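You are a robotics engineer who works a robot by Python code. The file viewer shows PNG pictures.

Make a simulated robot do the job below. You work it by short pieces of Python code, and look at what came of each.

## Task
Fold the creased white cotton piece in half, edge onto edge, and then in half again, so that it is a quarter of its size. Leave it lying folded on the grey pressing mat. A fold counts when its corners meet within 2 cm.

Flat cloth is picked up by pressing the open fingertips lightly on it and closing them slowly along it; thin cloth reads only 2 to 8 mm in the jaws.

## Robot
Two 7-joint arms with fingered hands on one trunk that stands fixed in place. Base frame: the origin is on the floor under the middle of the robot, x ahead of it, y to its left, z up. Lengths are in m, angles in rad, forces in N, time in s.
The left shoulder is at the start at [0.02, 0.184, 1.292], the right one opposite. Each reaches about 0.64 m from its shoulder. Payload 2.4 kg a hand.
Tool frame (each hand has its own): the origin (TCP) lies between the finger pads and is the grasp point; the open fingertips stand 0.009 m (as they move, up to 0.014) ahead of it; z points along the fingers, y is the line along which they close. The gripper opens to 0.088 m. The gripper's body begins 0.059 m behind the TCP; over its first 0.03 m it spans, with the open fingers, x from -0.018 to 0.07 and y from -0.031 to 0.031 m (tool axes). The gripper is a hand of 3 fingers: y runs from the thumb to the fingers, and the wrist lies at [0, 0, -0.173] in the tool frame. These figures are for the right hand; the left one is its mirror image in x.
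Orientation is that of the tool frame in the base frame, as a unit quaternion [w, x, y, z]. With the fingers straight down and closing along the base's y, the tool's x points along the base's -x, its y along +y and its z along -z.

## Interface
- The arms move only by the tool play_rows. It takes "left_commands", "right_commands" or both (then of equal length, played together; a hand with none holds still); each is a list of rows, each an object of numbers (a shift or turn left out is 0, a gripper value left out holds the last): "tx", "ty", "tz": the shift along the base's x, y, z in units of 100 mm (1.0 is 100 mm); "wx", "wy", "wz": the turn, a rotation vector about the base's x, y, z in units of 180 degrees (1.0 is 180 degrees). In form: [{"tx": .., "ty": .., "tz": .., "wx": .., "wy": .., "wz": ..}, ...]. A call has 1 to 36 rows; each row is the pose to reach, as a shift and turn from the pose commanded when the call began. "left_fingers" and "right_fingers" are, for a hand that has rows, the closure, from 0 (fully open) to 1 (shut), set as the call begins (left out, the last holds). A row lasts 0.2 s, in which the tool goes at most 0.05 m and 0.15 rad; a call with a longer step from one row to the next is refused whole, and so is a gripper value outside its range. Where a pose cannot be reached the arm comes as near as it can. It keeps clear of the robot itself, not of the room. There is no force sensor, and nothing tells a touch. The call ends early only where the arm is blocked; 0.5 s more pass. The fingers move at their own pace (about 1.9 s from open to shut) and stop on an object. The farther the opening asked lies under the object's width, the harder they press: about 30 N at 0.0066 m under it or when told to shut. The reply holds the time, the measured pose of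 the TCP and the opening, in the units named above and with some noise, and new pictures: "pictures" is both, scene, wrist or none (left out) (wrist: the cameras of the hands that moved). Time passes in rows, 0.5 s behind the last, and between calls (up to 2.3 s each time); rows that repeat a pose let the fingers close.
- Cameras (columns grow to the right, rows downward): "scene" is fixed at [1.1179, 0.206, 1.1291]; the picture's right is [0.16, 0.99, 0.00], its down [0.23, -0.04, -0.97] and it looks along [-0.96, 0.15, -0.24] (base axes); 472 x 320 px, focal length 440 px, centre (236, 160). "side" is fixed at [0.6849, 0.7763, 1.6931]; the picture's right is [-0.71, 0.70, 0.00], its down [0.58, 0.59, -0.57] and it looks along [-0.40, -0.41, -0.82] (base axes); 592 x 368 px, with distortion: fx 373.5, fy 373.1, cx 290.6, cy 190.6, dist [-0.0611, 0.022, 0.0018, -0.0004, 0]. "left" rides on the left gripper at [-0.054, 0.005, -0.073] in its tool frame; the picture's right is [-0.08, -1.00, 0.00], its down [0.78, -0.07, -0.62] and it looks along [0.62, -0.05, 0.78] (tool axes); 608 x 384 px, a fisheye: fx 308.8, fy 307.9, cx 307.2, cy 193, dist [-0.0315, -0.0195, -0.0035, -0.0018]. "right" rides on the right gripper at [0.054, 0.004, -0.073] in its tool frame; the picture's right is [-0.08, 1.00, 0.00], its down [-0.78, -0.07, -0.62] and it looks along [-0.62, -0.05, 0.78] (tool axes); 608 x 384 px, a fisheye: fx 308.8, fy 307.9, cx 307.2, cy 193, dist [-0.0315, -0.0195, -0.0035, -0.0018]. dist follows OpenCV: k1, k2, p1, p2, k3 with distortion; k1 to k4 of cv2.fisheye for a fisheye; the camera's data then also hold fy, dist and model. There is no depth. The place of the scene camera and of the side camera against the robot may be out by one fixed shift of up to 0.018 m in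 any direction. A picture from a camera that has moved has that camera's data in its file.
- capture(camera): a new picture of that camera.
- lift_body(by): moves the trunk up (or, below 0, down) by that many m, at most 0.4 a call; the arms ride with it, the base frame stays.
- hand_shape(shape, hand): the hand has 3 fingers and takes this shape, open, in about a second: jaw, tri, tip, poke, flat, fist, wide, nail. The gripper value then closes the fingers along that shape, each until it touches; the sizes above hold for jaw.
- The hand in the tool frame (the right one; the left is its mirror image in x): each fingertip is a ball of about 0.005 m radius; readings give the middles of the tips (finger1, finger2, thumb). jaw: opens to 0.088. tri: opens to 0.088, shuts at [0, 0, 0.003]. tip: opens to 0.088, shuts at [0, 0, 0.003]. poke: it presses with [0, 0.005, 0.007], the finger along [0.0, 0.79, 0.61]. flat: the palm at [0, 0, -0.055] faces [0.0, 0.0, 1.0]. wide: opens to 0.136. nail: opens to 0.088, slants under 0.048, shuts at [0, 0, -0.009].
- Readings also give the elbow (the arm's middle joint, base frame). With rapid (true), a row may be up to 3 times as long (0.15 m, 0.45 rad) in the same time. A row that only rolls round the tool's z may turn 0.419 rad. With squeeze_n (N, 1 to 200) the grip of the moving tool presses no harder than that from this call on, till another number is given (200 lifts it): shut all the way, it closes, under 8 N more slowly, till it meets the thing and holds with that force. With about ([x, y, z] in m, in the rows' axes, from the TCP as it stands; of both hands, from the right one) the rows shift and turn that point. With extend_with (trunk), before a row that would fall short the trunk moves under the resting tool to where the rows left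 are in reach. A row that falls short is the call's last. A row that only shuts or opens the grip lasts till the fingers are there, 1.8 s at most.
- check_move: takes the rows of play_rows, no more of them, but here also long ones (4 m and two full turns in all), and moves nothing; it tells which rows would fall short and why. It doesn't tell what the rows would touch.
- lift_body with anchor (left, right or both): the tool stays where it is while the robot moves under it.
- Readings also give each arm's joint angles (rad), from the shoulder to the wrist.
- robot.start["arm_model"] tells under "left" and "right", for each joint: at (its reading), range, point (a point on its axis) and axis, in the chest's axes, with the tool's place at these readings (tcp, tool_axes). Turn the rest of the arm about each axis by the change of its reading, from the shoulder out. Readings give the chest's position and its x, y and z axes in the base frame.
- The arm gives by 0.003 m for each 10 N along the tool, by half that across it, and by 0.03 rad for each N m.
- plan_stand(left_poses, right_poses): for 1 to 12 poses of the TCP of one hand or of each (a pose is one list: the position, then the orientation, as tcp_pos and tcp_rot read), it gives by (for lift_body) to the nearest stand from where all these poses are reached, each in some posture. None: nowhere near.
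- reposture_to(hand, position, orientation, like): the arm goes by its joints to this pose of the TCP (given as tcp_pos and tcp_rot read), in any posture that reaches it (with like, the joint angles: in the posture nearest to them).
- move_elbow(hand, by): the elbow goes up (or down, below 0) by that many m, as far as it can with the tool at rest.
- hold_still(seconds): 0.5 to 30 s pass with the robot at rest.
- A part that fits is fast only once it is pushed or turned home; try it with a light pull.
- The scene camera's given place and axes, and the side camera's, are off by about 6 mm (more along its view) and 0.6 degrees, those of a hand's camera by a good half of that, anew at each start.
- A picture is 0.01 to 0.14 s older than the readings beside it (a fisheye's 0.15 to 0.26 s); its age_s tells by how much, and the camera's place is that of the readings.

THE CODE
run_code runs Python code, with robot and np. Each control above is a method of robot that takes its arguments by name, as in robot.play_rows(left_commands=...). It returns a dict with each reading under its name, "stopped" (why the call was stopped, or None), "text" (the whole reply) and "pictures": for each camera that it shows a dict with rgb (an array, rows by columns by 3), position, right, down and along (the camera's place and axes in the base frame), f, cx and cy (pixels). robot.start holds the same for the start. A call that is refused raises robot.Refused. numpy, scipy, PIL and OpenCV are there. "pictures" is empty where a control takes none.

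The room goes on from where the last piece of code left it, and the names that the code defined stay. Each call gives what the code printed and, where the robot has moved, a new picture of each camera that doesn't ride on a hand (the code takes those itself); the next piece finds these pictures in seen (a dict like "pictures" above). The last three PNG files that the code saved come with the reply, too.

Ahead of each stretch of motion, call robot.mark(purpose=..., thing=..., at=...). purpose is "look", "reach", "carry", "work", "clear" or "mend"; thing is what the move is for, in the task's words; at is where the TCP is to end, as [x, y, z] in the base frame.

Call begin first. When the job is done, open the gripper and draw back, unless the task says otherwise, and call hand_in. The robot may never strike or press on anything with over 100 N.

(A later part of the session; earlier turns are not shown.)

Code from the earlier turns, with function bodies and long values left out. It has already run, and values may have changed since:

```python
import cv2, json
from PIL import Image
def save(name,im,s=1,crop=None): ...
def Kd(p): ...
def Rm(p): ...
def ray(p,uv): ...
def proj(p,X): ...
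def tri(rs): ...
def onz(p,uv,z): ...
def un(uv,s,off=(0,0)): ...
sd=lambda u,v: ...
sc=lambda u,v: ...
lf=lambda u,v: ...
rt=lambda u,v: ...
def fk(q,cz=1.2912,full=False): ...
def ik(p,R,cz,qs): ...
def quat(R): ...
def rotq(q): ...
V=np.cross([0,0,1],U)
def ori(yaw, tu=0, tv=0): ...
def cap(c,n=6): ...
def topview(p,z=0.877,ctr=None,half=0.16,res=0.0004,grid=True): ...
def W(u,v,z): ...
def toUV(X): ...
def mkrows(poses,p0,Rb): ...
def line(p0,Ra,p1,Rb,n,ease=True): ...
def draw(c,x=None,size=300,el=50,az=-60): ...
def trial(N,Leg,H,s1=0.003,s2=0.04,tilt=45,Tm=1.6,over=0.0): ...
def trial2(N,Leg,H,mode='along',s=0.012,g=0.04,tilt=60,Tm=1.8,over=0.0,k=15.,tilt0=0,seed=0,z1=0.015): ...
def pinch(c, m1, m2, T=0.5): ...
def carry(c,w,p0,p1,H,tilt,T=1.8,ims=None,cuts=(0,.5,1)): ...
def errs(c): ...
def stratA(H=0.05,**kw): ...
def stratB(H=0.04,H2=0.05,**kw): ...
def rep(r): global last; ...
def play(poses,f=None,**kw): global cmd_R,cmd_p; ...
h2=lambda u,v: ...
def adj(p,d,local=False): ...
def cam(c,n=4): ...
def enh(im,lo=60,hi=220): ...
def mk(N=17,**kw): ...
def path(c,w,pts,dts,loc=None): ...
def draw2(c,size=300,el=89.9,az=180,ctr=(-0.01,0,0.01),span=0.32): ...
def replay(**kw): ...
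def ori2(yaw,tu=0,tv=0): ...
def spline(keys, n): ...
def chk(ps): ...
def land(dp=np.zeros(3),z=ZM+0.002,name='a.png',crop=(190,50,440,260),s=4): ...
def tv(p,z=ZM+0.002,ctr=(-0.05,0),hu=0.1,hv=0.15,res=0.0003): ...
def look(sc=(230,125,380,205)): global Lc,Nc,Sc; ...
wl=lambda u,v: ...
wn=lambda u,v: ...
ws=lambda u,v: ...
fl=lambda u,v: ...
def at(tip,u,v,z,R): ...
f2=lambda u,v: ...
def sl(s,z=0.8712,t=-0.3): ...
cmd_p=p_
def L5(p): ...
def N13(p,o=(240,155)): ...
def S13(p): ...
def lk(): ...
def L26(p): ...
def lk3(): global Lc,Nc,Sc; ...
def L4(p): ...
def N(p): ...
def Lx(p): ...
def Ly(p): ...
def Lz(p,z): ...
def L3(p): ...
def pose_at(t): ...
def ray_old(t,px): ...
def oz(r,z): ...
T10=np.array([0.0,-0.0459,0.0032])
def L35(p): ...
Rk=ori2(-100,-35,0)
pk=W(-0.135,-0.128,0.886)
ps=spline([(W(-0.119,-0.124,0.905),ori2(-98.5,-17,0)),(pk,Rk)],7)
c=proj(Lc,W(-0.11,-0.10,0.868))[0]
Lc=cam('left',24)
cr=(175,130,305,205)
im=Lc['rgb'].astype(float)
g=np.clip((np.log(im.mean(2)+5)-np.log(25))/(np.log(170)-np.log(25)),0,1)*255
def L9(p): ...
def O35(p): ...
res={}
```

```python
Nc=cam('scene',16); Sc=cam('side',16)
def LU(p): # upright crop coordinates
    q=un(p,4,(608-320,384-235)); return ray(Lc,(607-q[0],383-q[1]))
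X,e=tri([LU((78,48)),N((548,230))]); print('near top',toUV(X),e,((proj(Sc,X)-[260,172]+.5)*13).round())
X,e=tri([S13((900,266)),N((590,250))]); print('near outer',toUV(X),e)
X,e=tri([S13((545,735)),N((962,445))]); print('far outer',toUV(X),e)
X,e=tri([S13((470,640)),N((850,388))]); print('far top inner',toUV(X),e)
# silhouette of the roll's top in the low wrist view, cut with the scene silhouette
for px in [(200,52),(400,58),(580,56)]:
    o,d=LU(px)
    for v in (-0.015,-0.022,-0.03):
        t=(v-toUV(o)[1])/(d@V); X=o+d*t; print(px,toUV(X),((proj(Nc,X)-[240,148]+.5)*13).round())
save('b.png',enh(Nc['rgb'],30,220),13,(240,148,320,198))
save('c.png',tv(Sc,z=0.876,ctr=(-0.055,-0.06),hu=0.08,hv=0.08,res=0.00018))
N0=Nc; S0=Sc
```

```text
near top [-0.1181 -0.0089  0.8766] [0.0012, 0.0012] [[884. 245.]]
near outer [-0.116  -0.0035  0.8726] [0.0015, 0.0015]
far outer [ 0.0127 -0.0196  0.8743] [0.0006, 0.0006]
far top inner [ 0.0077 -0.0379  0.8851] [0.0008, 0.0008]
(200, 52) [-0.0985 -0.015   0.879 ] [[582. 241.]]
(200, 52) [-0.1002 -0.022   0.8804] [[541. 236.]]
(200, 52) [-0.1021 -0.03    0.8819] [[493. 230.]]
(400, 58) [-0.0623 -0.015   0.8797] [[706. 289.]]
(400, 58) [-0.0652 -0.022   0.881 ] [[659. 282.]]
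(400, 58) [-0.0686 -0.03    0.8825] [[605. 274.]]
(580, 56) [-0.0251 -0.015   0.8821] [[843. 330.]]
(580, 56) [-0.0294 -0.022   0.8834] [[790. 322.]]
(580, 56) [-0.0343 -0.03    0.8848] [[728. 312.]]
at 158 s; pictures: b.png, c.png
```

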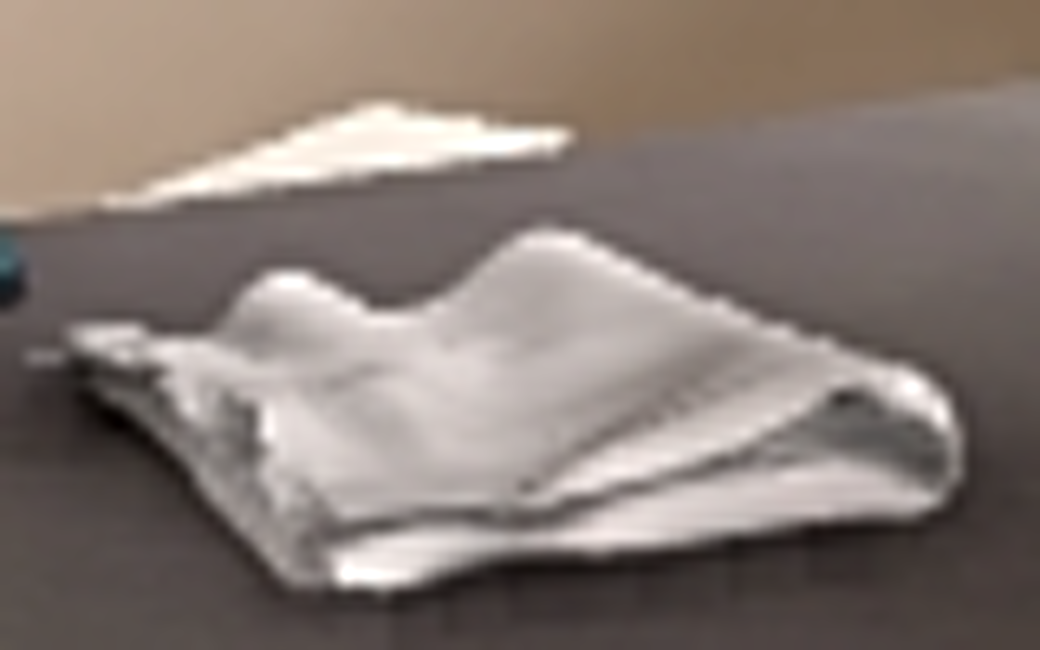

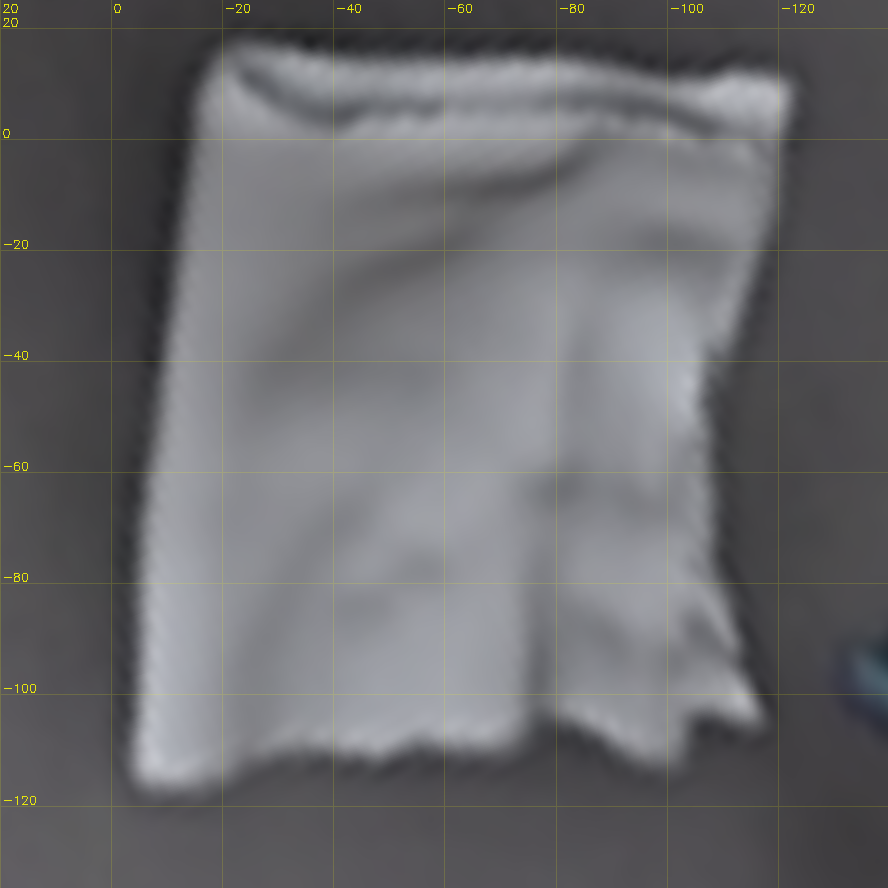

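```python
robot.mark(purpose='work',thing='white cotton piece',at=[float(x) for x in W(-0.054,-0.018,0.873)])
def Rf(tv_,tu=-6): return ori2(-99,tu,tv_)
keys=[(W(-0.125,-0.118,0.908),ori2(-100,-25,1)),(W(-0.085,-0.065,0.918),ori2(-99,-10,3)),at(T10,-0.100,-0.022,0.900,Rf(4)),at(T10,-0.100,-0.021,0.889,Rf(4))]
ps=spline(keys,12)
print([toUV(ps[-1][0]+ps[-1][1]@np.array(t)) for t in last['left_fingertips']])
if chk(ps):
    play(ps)
    Lc=cam('left',4); land(z=0.882,crop=(90,0,520,300),s=2.4)
    Nc=cam('scene',8); save('b.png',enh(Nc['rgb'],30,220),13,(240,148,320,198))
```

```text
[array([-0.0119, -0.0429,  0.8941]), array([-0.0092, -0.0277,  0.8959]), array([-0.1   , -0.0208,  0.8888])]
every row is in reach
left fingertips at the last pose, as now bent (base frame): [[0.338, 0.445, 0.895], [0.335, 0.461, 0.897], [0.247, 0.439, 0.89]]
t 161.3 stop None uvz [-0.0545 -0.0274  0.8951] err mm [ 0.3  1.2 -0.3] rot err [-0.001  0.001 -0.001] open 0.0783
 tips tool [[-0.0079, 0.0447, 0.0036], [0.0076, 0.0451, 0.0034], [0.0002, -0.0459, 0.0034]] tips uvz [[-0.0113, -0.0419, 0.8938], [-0.0086, -0.0267, 0.8956], [-0.0994, -0.0197, 0.8886]]
 q [2.107, 1.447, 0.74, 1.576, 1.508, 1.236, -2.854] elbow [0.0723, 0.4195, 1.1321] chest [0.0004, 0.0004, 1.1213]
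at 161 s; pictures: scene, side, a.png, b.png
```

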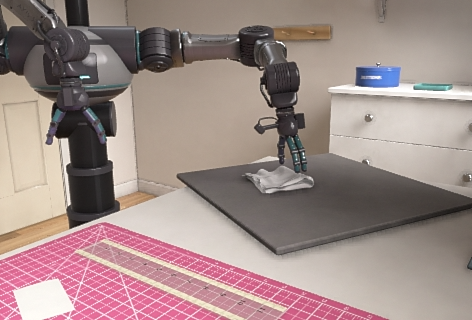

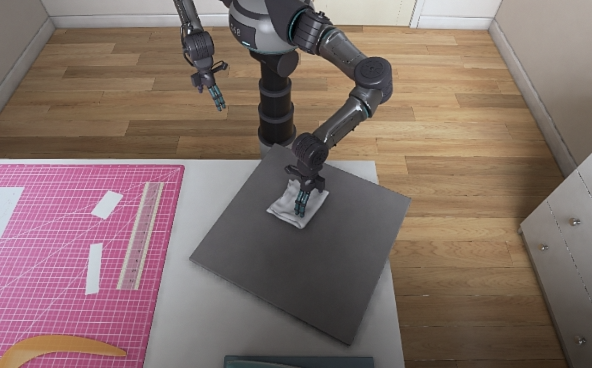

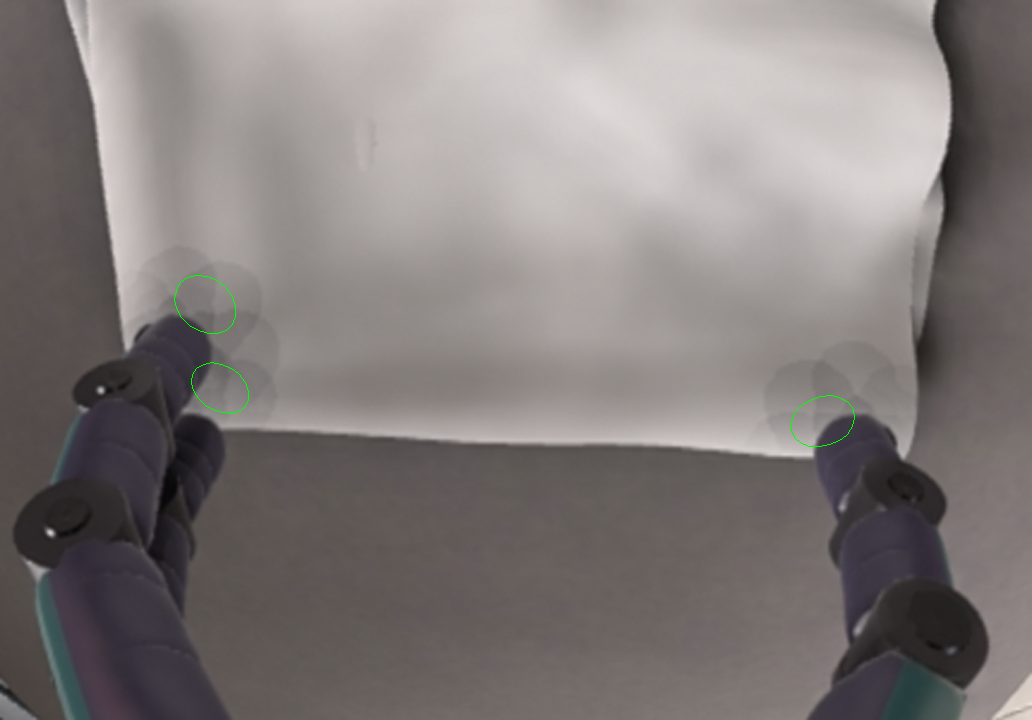

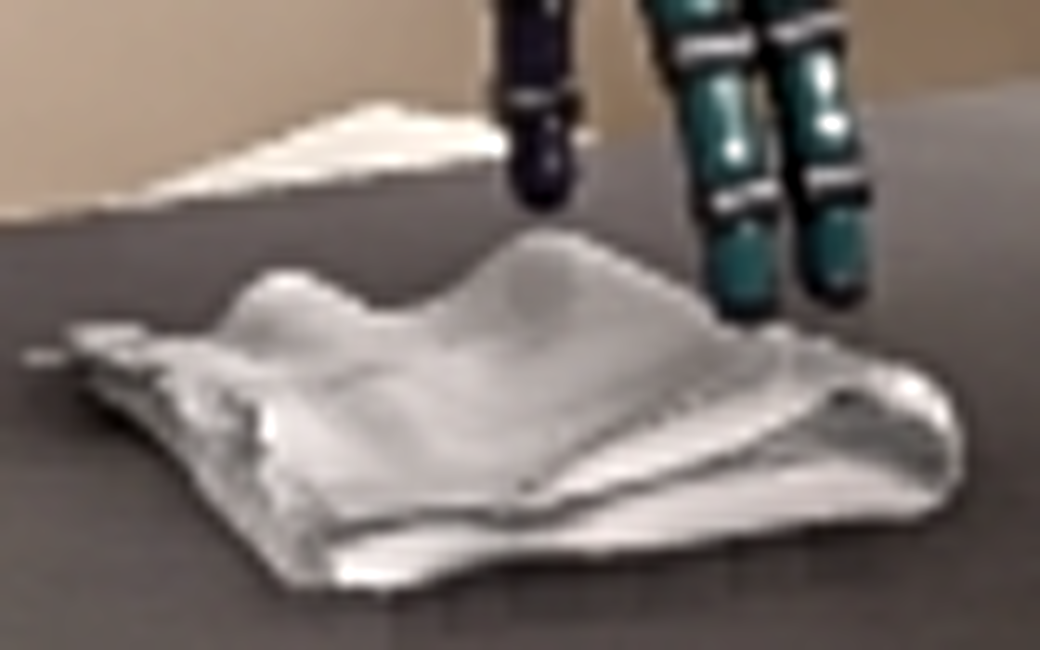

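```python
def Rf(tv_,tu=-6,yaw=-100): return ori2(yaw,tu,tv_)
ps=[at(T10,-0.100,-0.023,0.883,Rf(3.5)),at(T10,-0.100,-0.023,0.879,Rf(3))]
for a in (0.2,0.45,0.7,0.9,1.0): ps.append(at(T10,-0.100+0.001*a,-0.023+0.010*a,0.879-0.005*a,Rf(3-1.2*a)))
if chk(ps): play(ps)
def lk2():
    global Nc,Sc
    Nc=cam('scene',12); Sc=cam('side',12)
    save('b.png',enh(Nc['rgb'],30,220),13,(240,148,320,198))
    save('c.png',tv(Sc,z=0.876,ctr=(-0.055,-0.06),hu=0.08,hv=0.08,res=0.00018))
lk2()
```

```text
every row is in reach
left fingertips at the last pose, as now bent (base frame): [[0.336, 0.452, 0.877], [0.334, 0.467, 0.878], [0.245, 0.447, 0.875]]
t 162.9 stop None uvz [-0.0552 -0.0218  0.878 ] err mm [-1.  -0.9 -0.6] rot err [ 0.002  0.    -0.001] open 0.0783
 tips tool [[-0.0079, 0.0447, 0.0036], [0.0076, 0.0451, 0.0034], [0.0002, -0.0459, 0.0034]] tips uvz [[-0.0124, -0.037, 0.875], [-0.0093, -0.0219, 0.8768], [-0.1001, -0.0133, 0.8732]]
 q [2.042, 1.396, 0.71, 1.501, 1.566, 1.175, -2.913] elbow [0.0814, 0.4194, 1.1302] chest [0.0005, 0.0004, 1.1213]
at 163 s; pictures: scene, side, b.png, c.png
```

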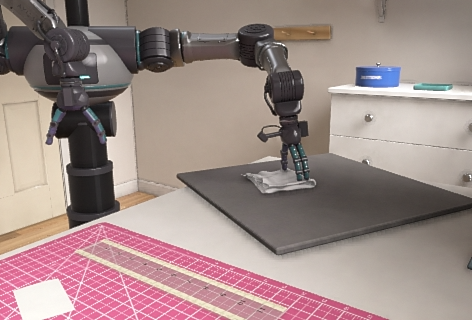

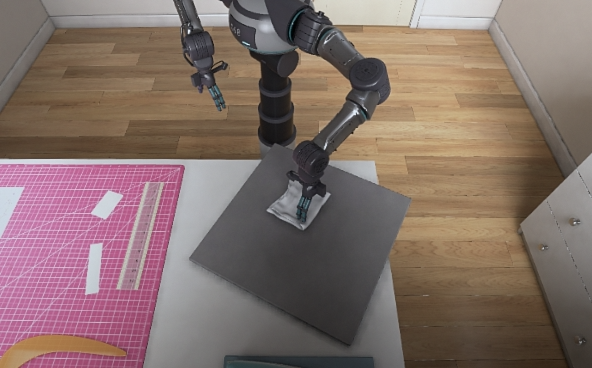

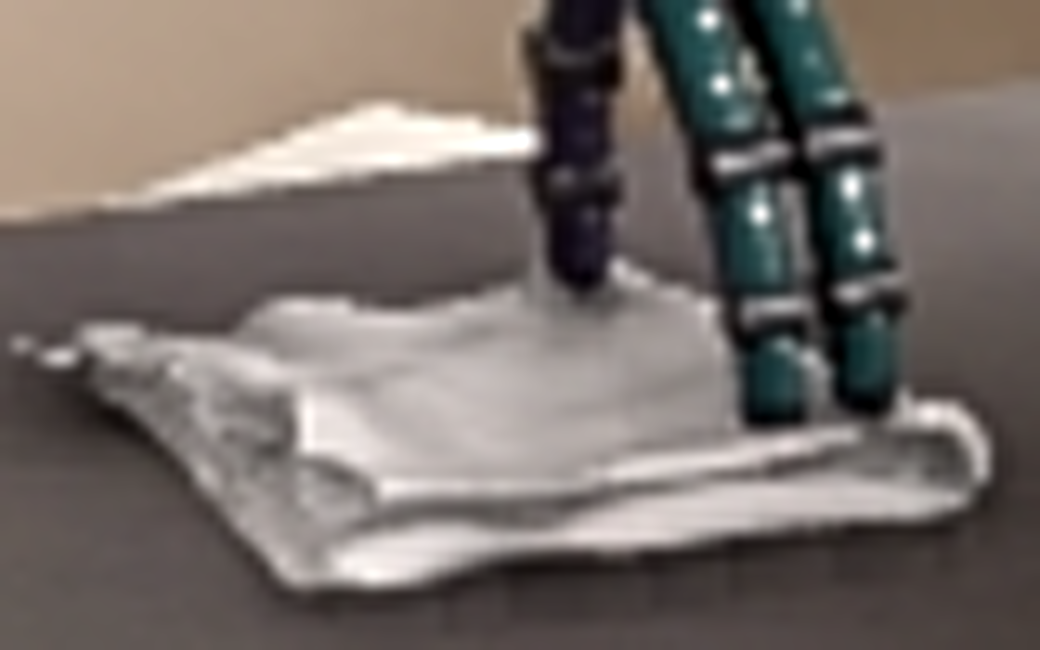

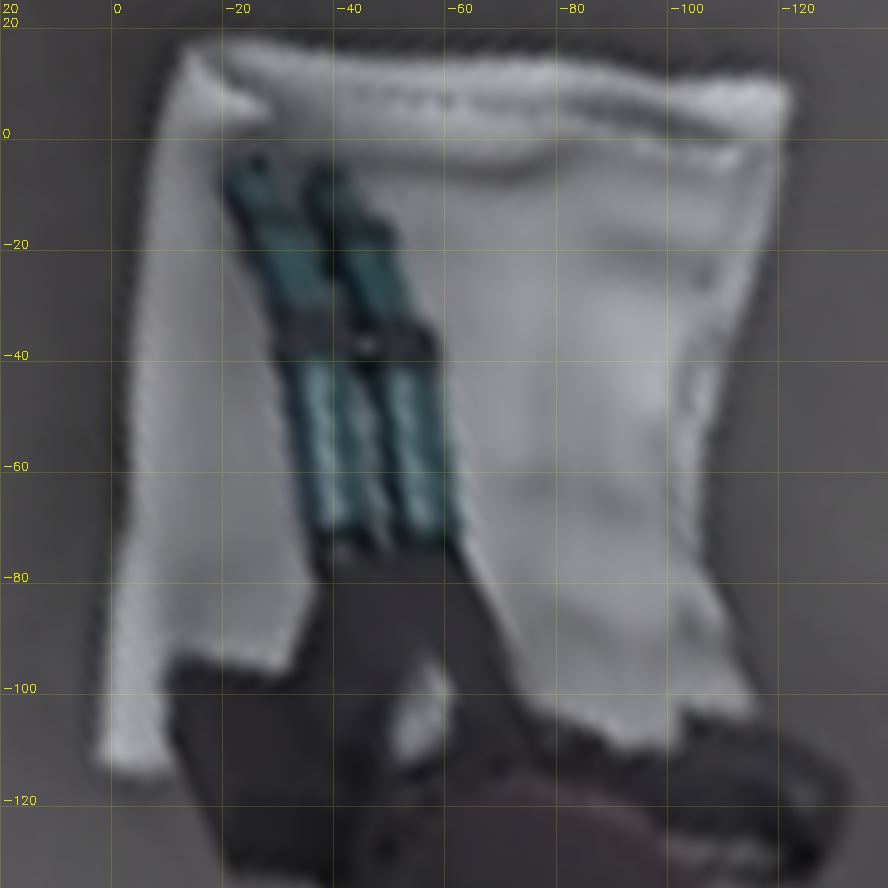

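```python
Nc=cam('scene',24)
a=cv2.resize(enh(N0['rgb'],40,180)[166:186,236:266],None,fx=32,fy=24,interpolation=cv2.INTER_CUBIC)
b=cv2.resize(enh(Nc['rgb'],40,180)[166:186,236:266],None,fx=32,fy=24,interpolation=cv2.INTER_CUBIC)
Image.fromarray(np.vstack([a,b])).save('b.png')
Lc=cam('left',4); save('a.png',enh(Lc['rgb'],30,220),1.6)
a=cv2.resize(enh(S0['rgb'],30,180)[174:194,280:312],None,fx=30,fy=24,interpolation=cv2.INTER_CUBIC)
b=cv2.resize(enh(Sc['rgb'],30,180)[174:194,280:312],None,fx=30,fy=24,interpolation=cv2.INTER_CUBIC)
Image.fromarray(np.vstack([a,b])).save('c.png')
```

```text
at 163 s; pictures: b.png, a.png, c.png
```

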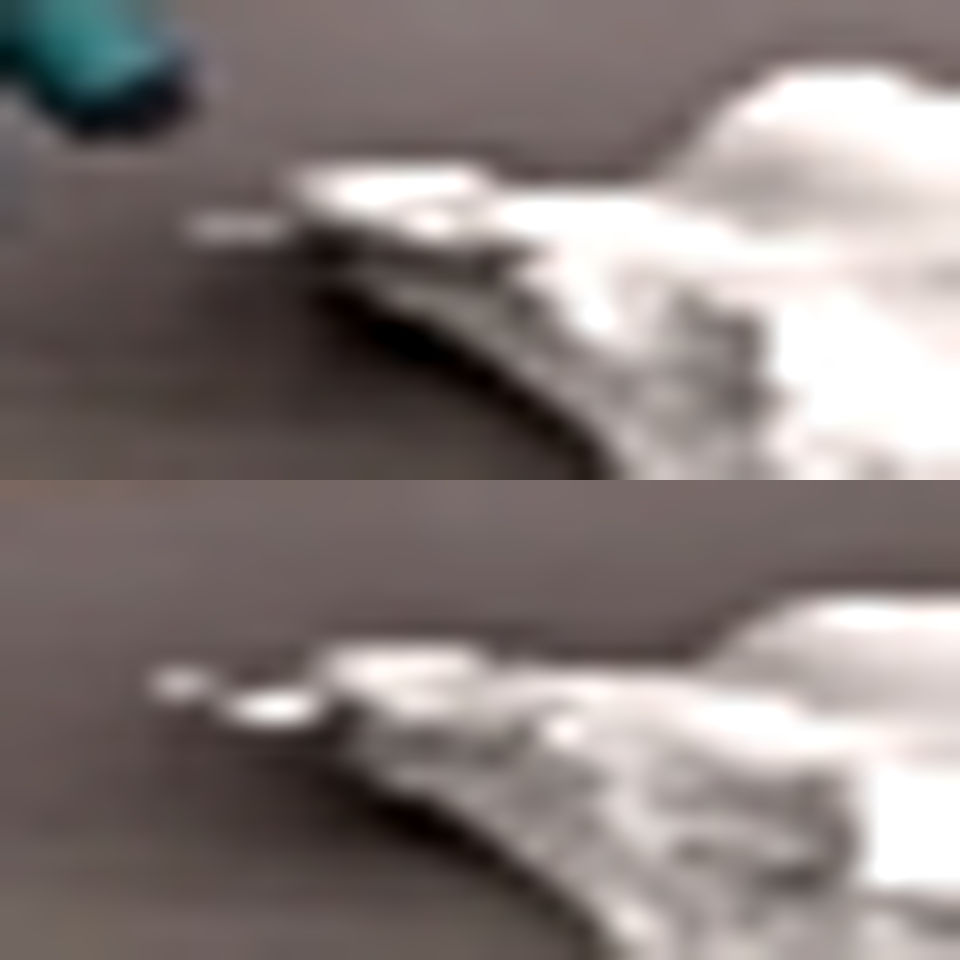

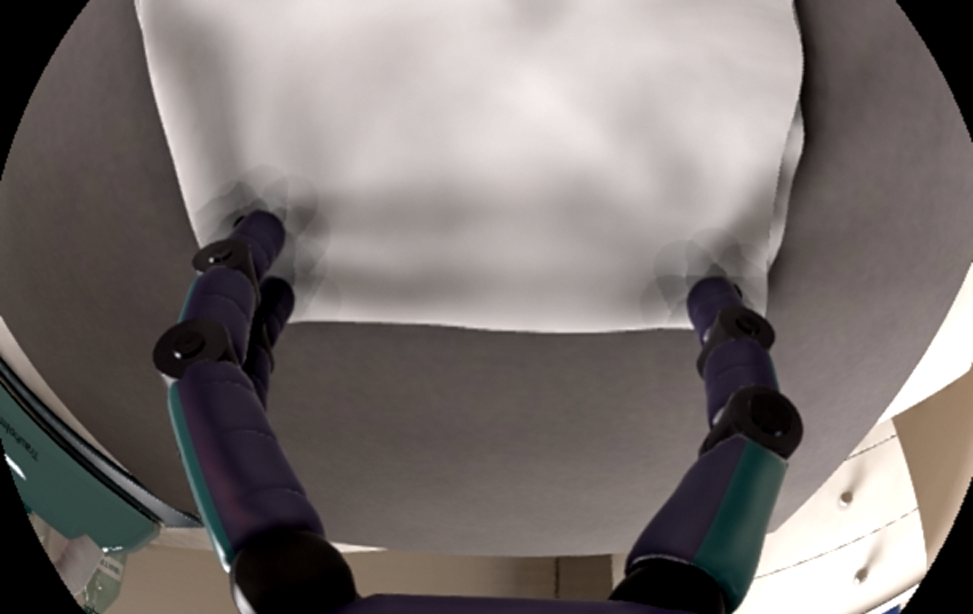

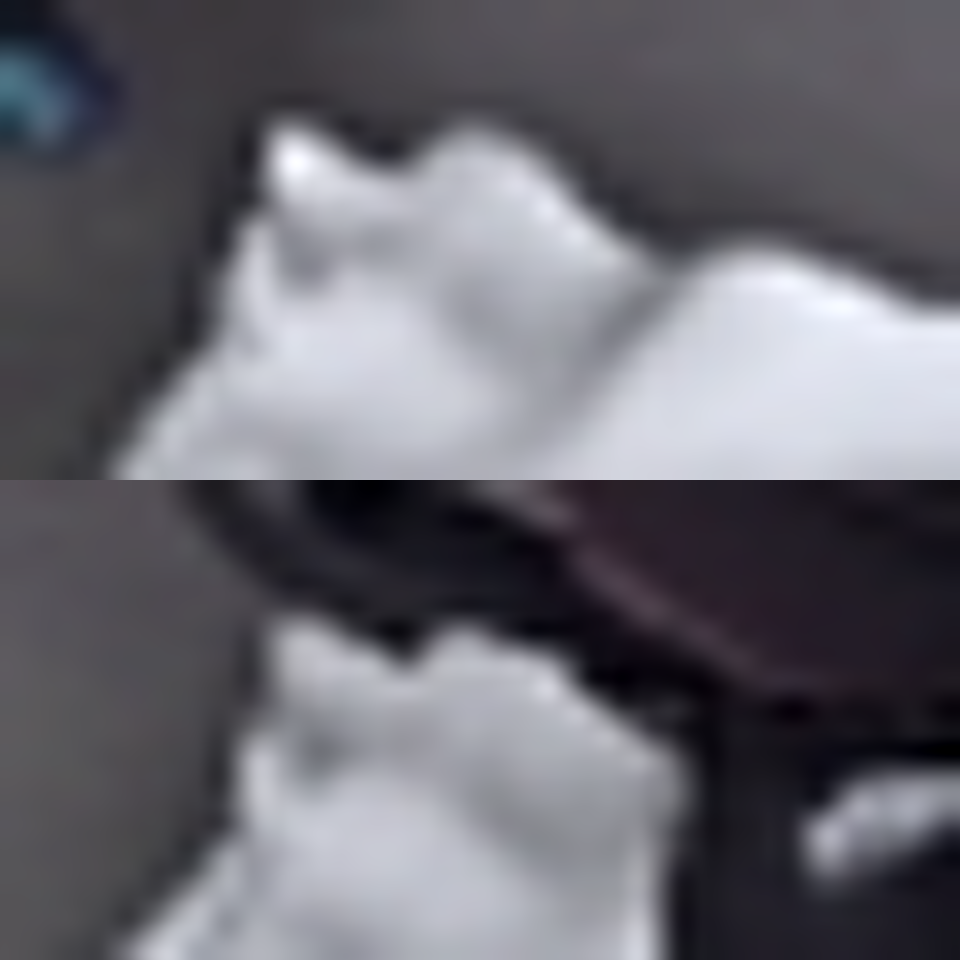

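```python
ps=[at(T10,-0.099,-0.0118,0.872,Rf(1.0,yaw=-100.6)),at(T10,-0.099,-0.011,0.870,Rf(0.7,yaw=-101)),at(T10,-0.099,-0.011,0.8678,Rf(0.5,yaw=-101)),at(T10,-0.099,-0.011,0.8678,Rf(0.5,yaw=-101))]
if chk(ps):
    play(ps)
    Nc=cam('scene',12); save('a.png',enh(Nc['rgb'],30,220),13,(236,148,320,198))
    p=toUV(cmd_p)
    robot.mark(purpose='clear',thing='white cotton piece',at=[float(x) for x in W(-0.085,-0.10,0.912)])
    ps=spline([(W(p[0],p[1],0.885),Rf(0.5,yaw=-101)),(W(p[0]-0.003,p[1]-0.008,0.903),Rf(0,yaw=-100)),(W(-0.072,-0.06,0.914),ori2(-98,-6,0)),(W(-0.085,-0.10,0.912),ori2(-97,-6,0))],7)
    play(ps)
    cap('left',3); Lc=cam('left',8); lk2(); save('c.png',enh(Lc['rgb'],30,220),3.5,(90,20,400,290))
```

```text
every row is in reach
left fingertips at the last pose, as now bent (base frame): [[0.336, 0.452, 0.869], [0.334, 0.468, 0.87], [0.245, 0.449, 0.868]]
t 164.1 stop None uvz [-0.0544 -0.0207  0.8724] err mm [-0.2 -0.7  1. ] rot err [ 0.004 -0.004  0.003] open 0.0792
 tips tool [[-0.0079, 0.0447, 0.0036], [0.0082, 0.046, 0.0035], [-0.0002, -0.0463, 0.0021]] tips uvz [[-0.0118, -0.0365, 0.8686], [-0.0076, -0.021, 0.8704], [-0.0998, -0.012, 0.8697]]
 q [2.009, 1.368, 0.702, 1.464, 1.595, 1.15, -2.944] elbow [0.0861, 0.4158, 1.1321] chest [0.0003, 0.0001, 1.1214]
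t 166.0 stop None uvz [-0.0847 -0.0999  0.9116] err mm [ 0.2  0.2 -0.4] rot err [-0.001 -0.003 -0.004] open 0.0778
 tips tool [[-0.0082, 0.0446, 0.0044], [0.0075, 0.0453, 0.003], [-0.0001, -0.0448, 0.0025]] tips uvz [[-0.0414, -0.1131, 0.9065], [-0.0388, -0.0978, 0.9095], [-0.1291, -0.0941, 0.909]]
 q [2.161, 1.379, 0.738, 1.859, 1.517, 1.361, -2.505] elbow [0.081, 0.4161, 1.1413] chest [0.0004, 0.0004, 1.1213]
at 166 s; pictures: scene, side, a.png, b.png, c.png
```

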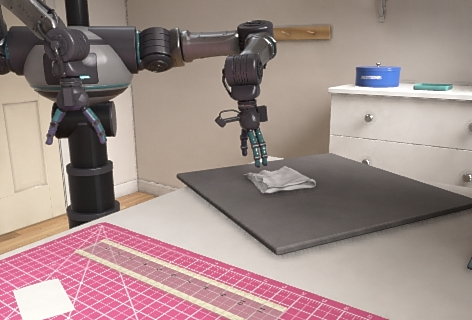

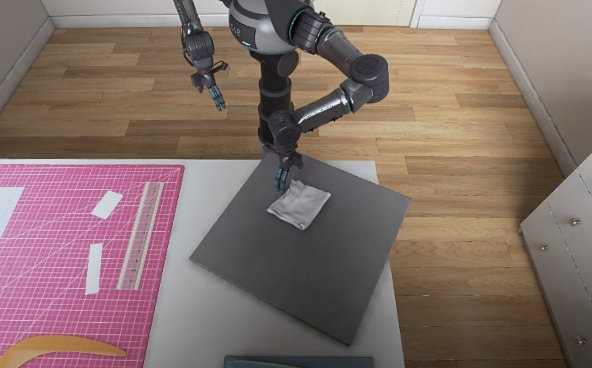

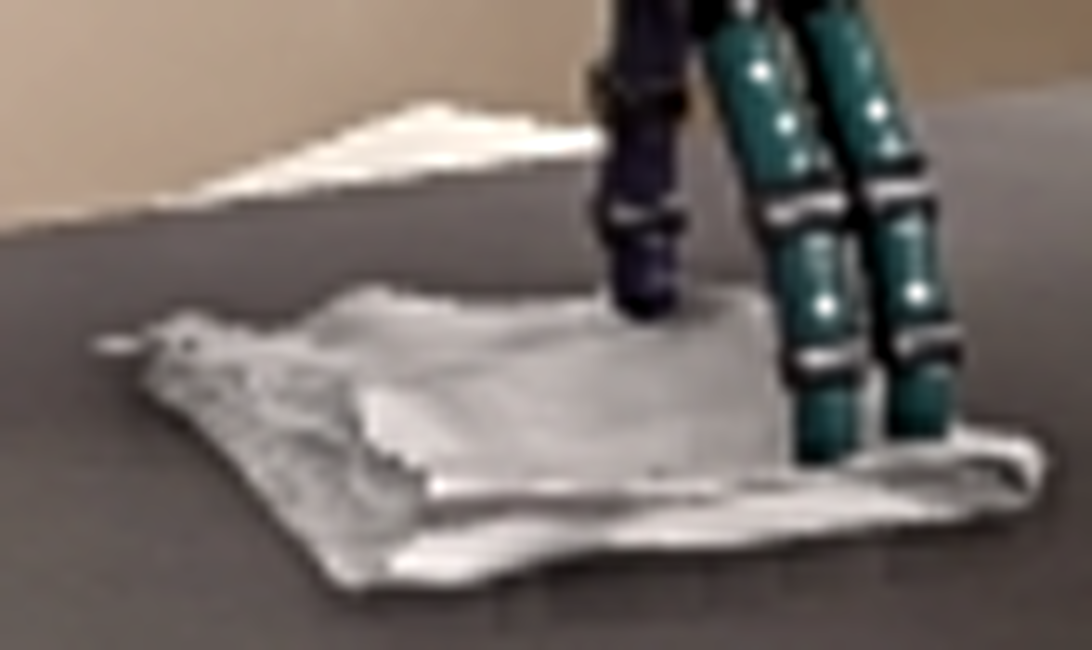

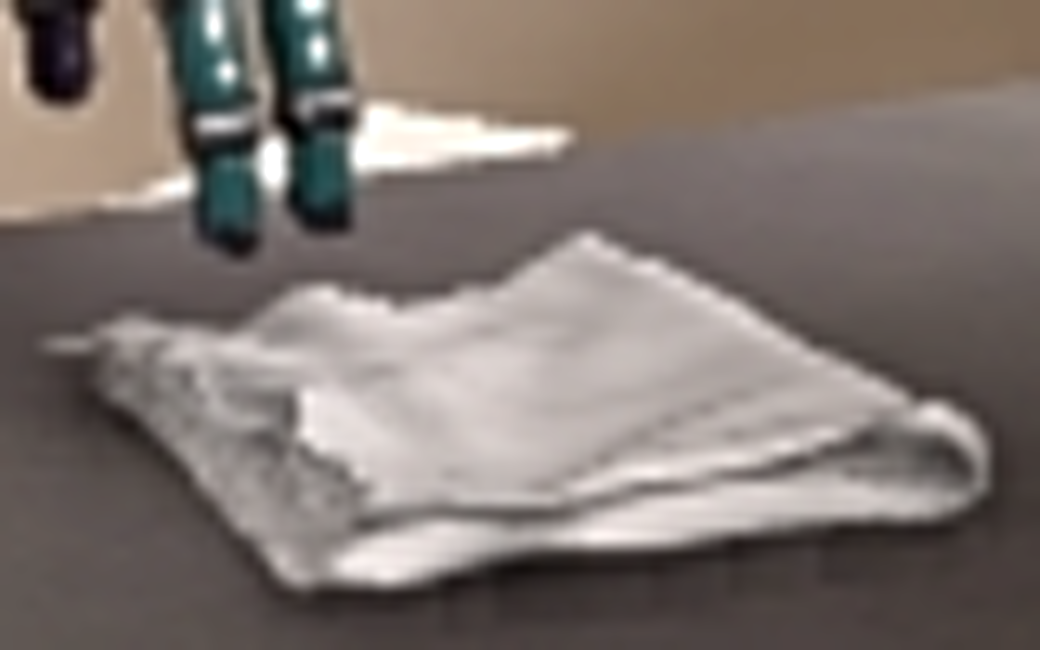

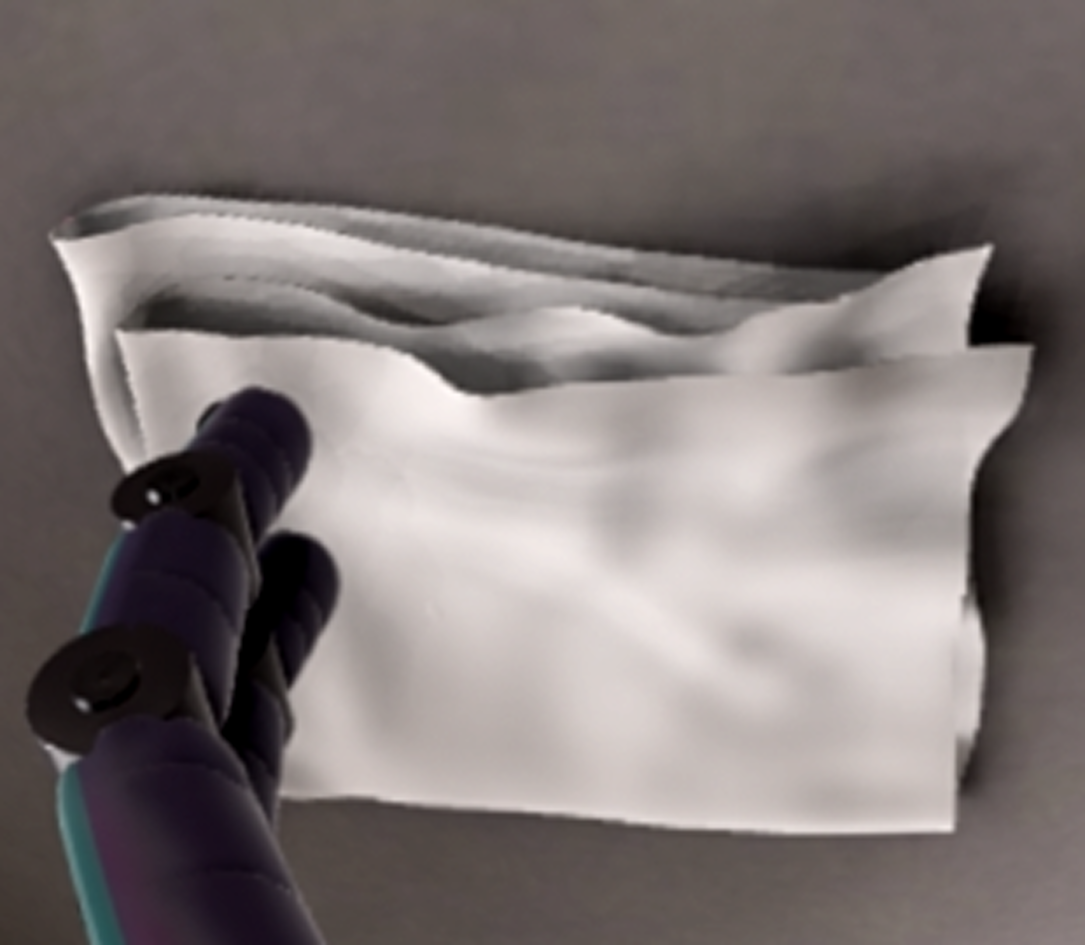

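```python
save('c.png',enh(Sc['rgb'],30,200),13,(260,172,335,234))
def Lq(p,z): return toUV(onz(Lc,un(p,3.5,(90,20)),z))
for nm,p,zs in [('C',(993,243),(0.871,0.874)),('B',(1033,346),(0.872,0.875)),('FL',(117,330),(0.873,0.876)),('FR',(50,236),(0.865,0.868)),('L1',(880,273),(0.8635,0.865)),('L1',(700,257),(0.8635,0.865)),('L2',(810,300),(0.8655,0.868)),('L2',(650,287),(0.8655,0.868))]:
    print(nm,[Lq(p,z) for z in zs])
for nm,rs in dict(C=[L35((993,243)),N((35,345))],B=[L35((1033,346)),N((100,328))],FL=[L35((117,330)),N((378,505))],FR=[L35((50,236)),N((325,572))]).items():
    X,e=tri(rs); print(nm,toUV(X),e)
save('a.png',enh(Lc['rgb'],20,200),10,(290,70,400,150))
```

```text
C [array([-0.1112, -0.111 ,  0.871 ]), array([-0.1106, -0.1124,  0.874 ])]
B [array([-0.1168, -0.0983,  0.872 ]), array([-0.116 , -0.1001,  0.875 ])]
FL [array([-0.0038, -0.1092,  0.873 ]), array([-0.0062, -0.1107,  0.876 ])]
FR [array([ 0.0088, -0.1217,  0.865 ]), array([ 0.0062, -0.1228,  0.868 ])]
L1 [array([-0.0995, -0.1034,  0.8635]), array([-0.0993, -0.1041,  0.865 ])]
L1 [array([-0.0784, -0.106 ,  0.8635]), array([-0.0785, -0.1067,  0.865 ])]
L2 [array([-0.0911, -0.1008,  0.8655]), array([-0.0911, -0.1022,  0.868 ])]
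L2 [array([-0.0725, -0.1033,  0.8655]), array([-0.0728, -0.1046,  0.868 ])]
C [-0.1111 -0.1105  0.8711] [0.0005, 0.0005]
B [-0.1171 -0.0961  0.8701] [0.001, 0.001]
FL [-0.0048 -0.1098  0.8743] [0.0, 0.0]
FR [ 0.0047 -0.1237  0.8694] [0.0005, 0.0005]
at 166 s; pictures: c.png, a.png
```

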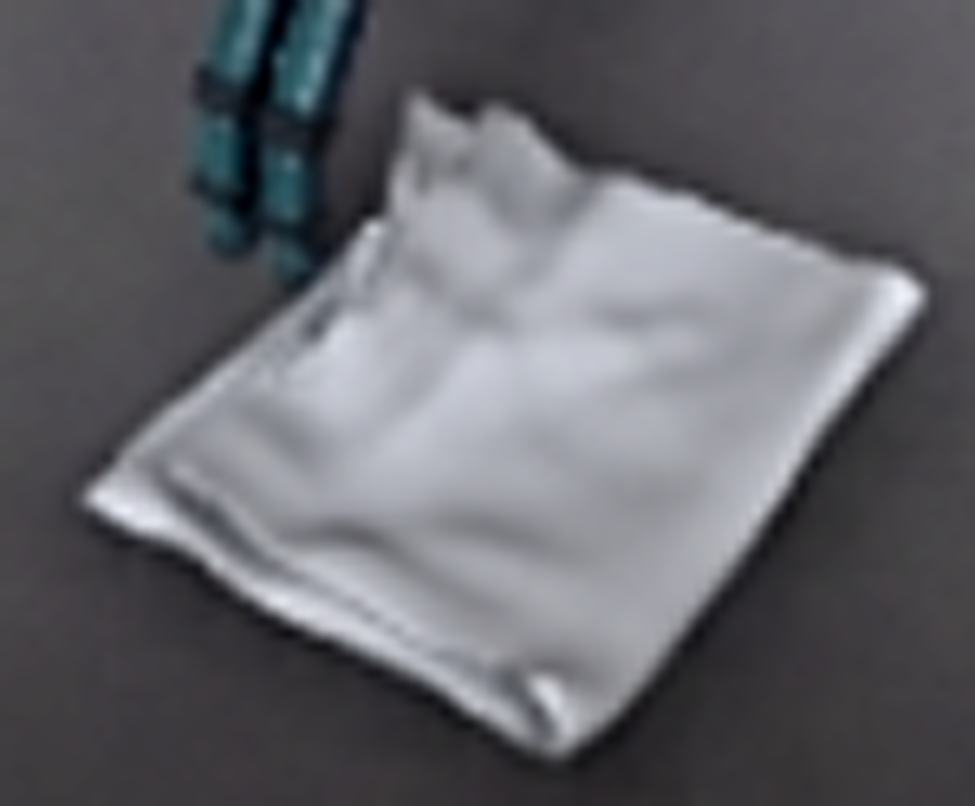

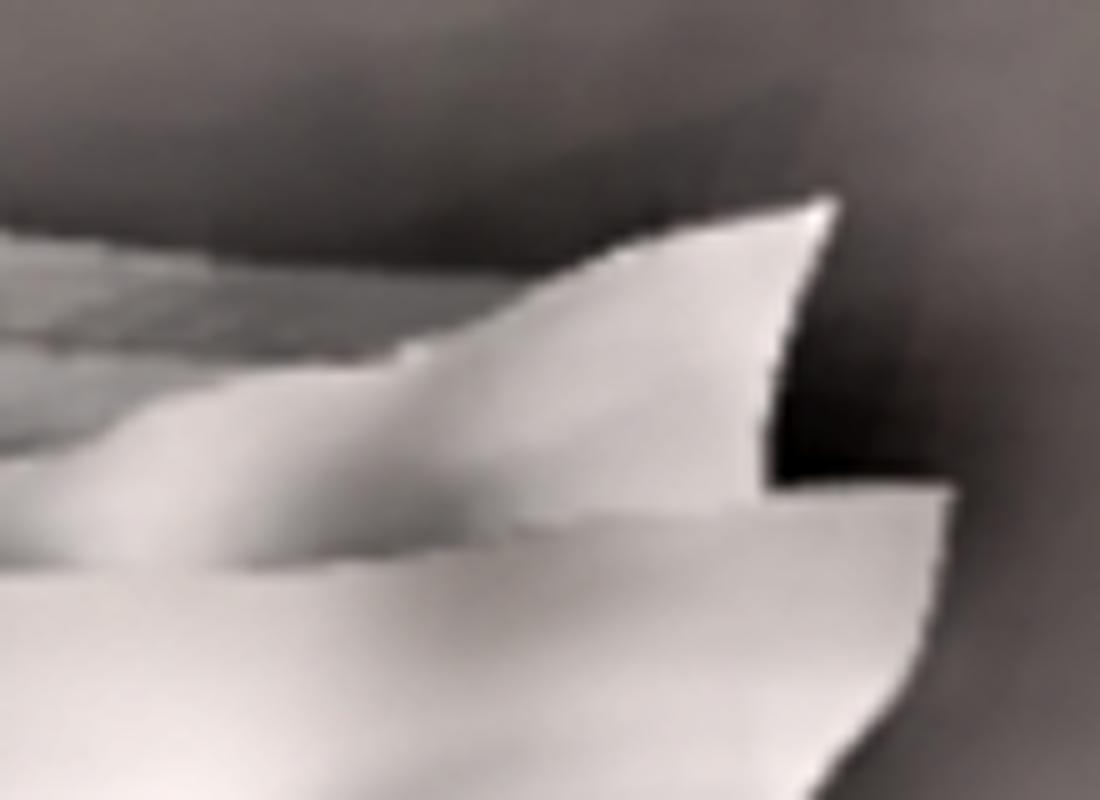

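```python
pe=W(-0.135,-0.10,1.0)
robot.mark(purpose='clear',thing='white cotton piece',at=[float(x) for x in pe])
ps=spline([(W(-0.10,-0.10,0.95),ori2(-95,-3,0)),(pe,ori2(-90,0,0))],6)
if chk(ps): play(ps,f=0.0)
cap('left',3); Lc2=cam('left',8); Nc=cam('scene',16); Sc=cam('side',16)
save('a.png',enh(Lc2['rgb'],30,220),4,(150,20,400,230))
save('b.png',enh(Nc['rgb'],30,220),13,(240,155,320,198))
save('c.png',tv(Sc,z=0.872,ctr=(-0.055,-0.06),hu=0.08,hv=0.08,res=0.00018))
```

```text
every row is in reach
left fingertips at the last pose, as now bent (base frame): [[0.283, 0.359, 0.997], [0.278, 0.375, 0.998], [0.195, 0.34, 0.998]]
t 167.6 stop None uvz [-0.1368 -0.1002  0.999 ] err mm [-1.7 -0.7 -1. ] rot err [-0.002  0.001  0.001] open 0.0869
 tips tool [[-0.0086, 0.049, 0.0027], [0.0085, 0.0494, 0.0029], [-0.0003, -0.05, 0.0021]] tips uvz [[-0.0878, -0.1087, 0.9962], [-0.0874, -0.0916, 0.996], [-0.1868, -0.1005, 0.997]]
 q [2.457, 1.644, 0.948, 2.077, 1.649, 1.826, -2.367] elbow [0.035, 0.4244, 1.1142] chest [0.0004, 0.0004, 1.1213]
at 168 s; pictures: scene, side, a.png, b.png, c.png
```

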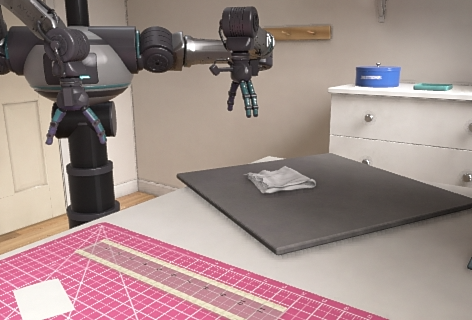

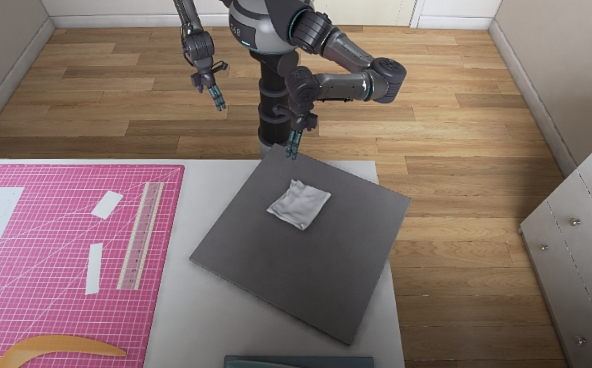

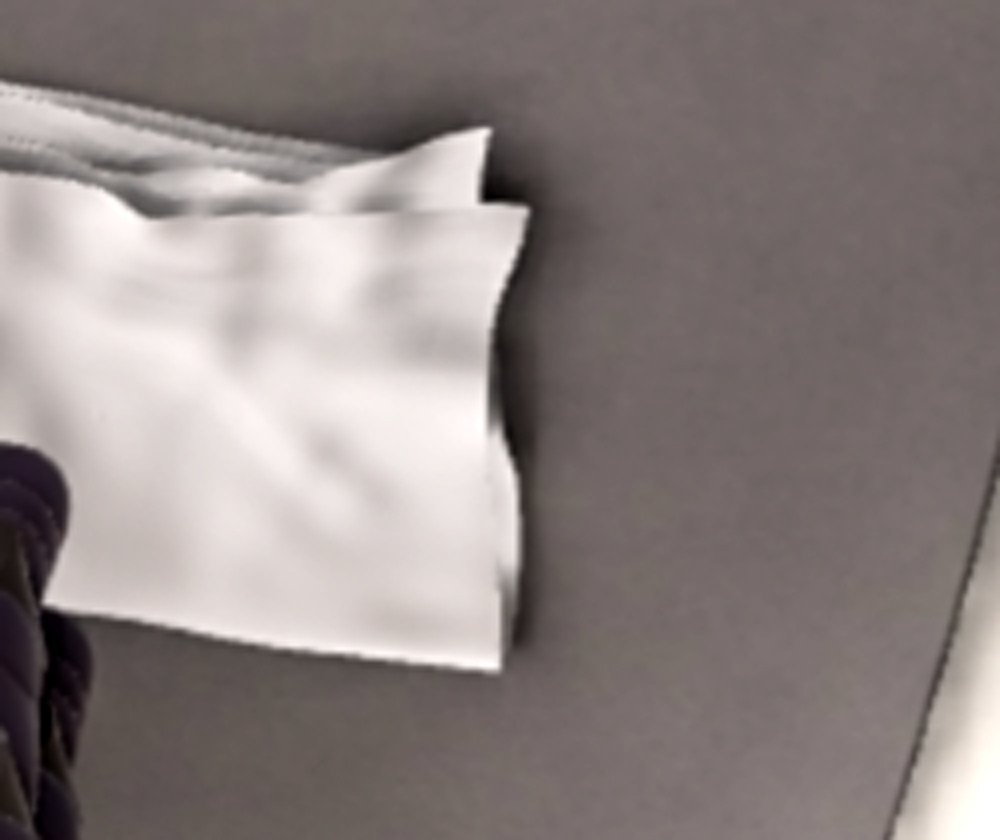

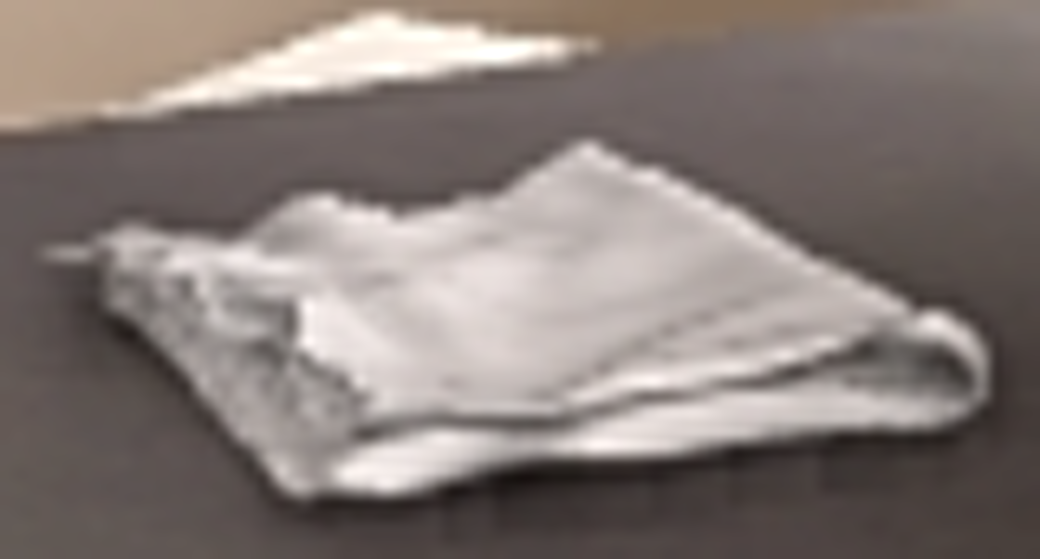

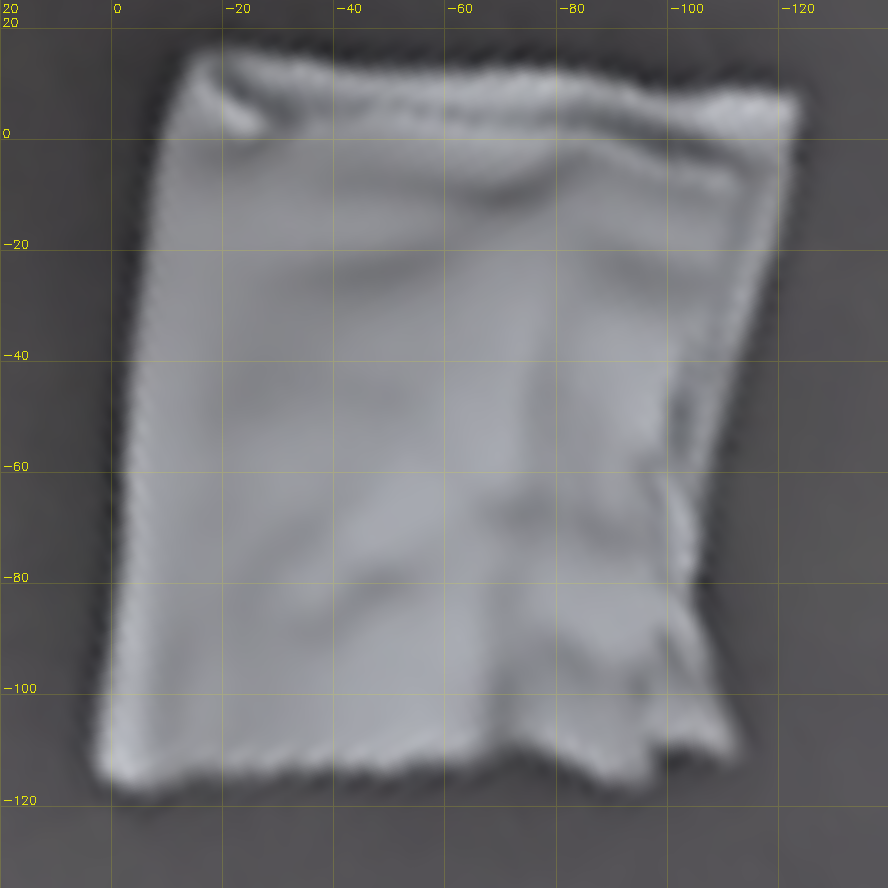

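```python
save('a.png',enh(Lc2['rgb'],30,220),5,(100,10,300,110))
for nm,X in dict(FL=W(-0.0048,-0.1098,0.8743),FR=W(0.0047,-0.1237,0.8694),C=W(-0.111,-0.111,0.871),B=W(-0.117,-0.0975,0.871)).items():
    print(nm,((proj(Lc2,X)-[100,10]+.5)*5).round())
```

```text
FL [[136. 245.]]
FR [[ 98. 159.]]
C [[846. 207.]]
B [[886. 304.]]
at 168 s; pictures: a.png
```

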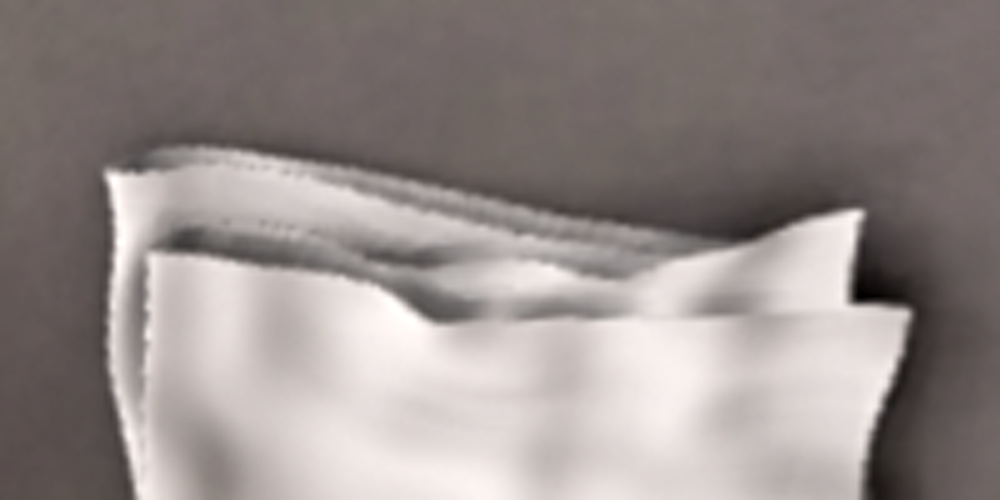

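Request:
hand_in()

```text
Handed in.
```

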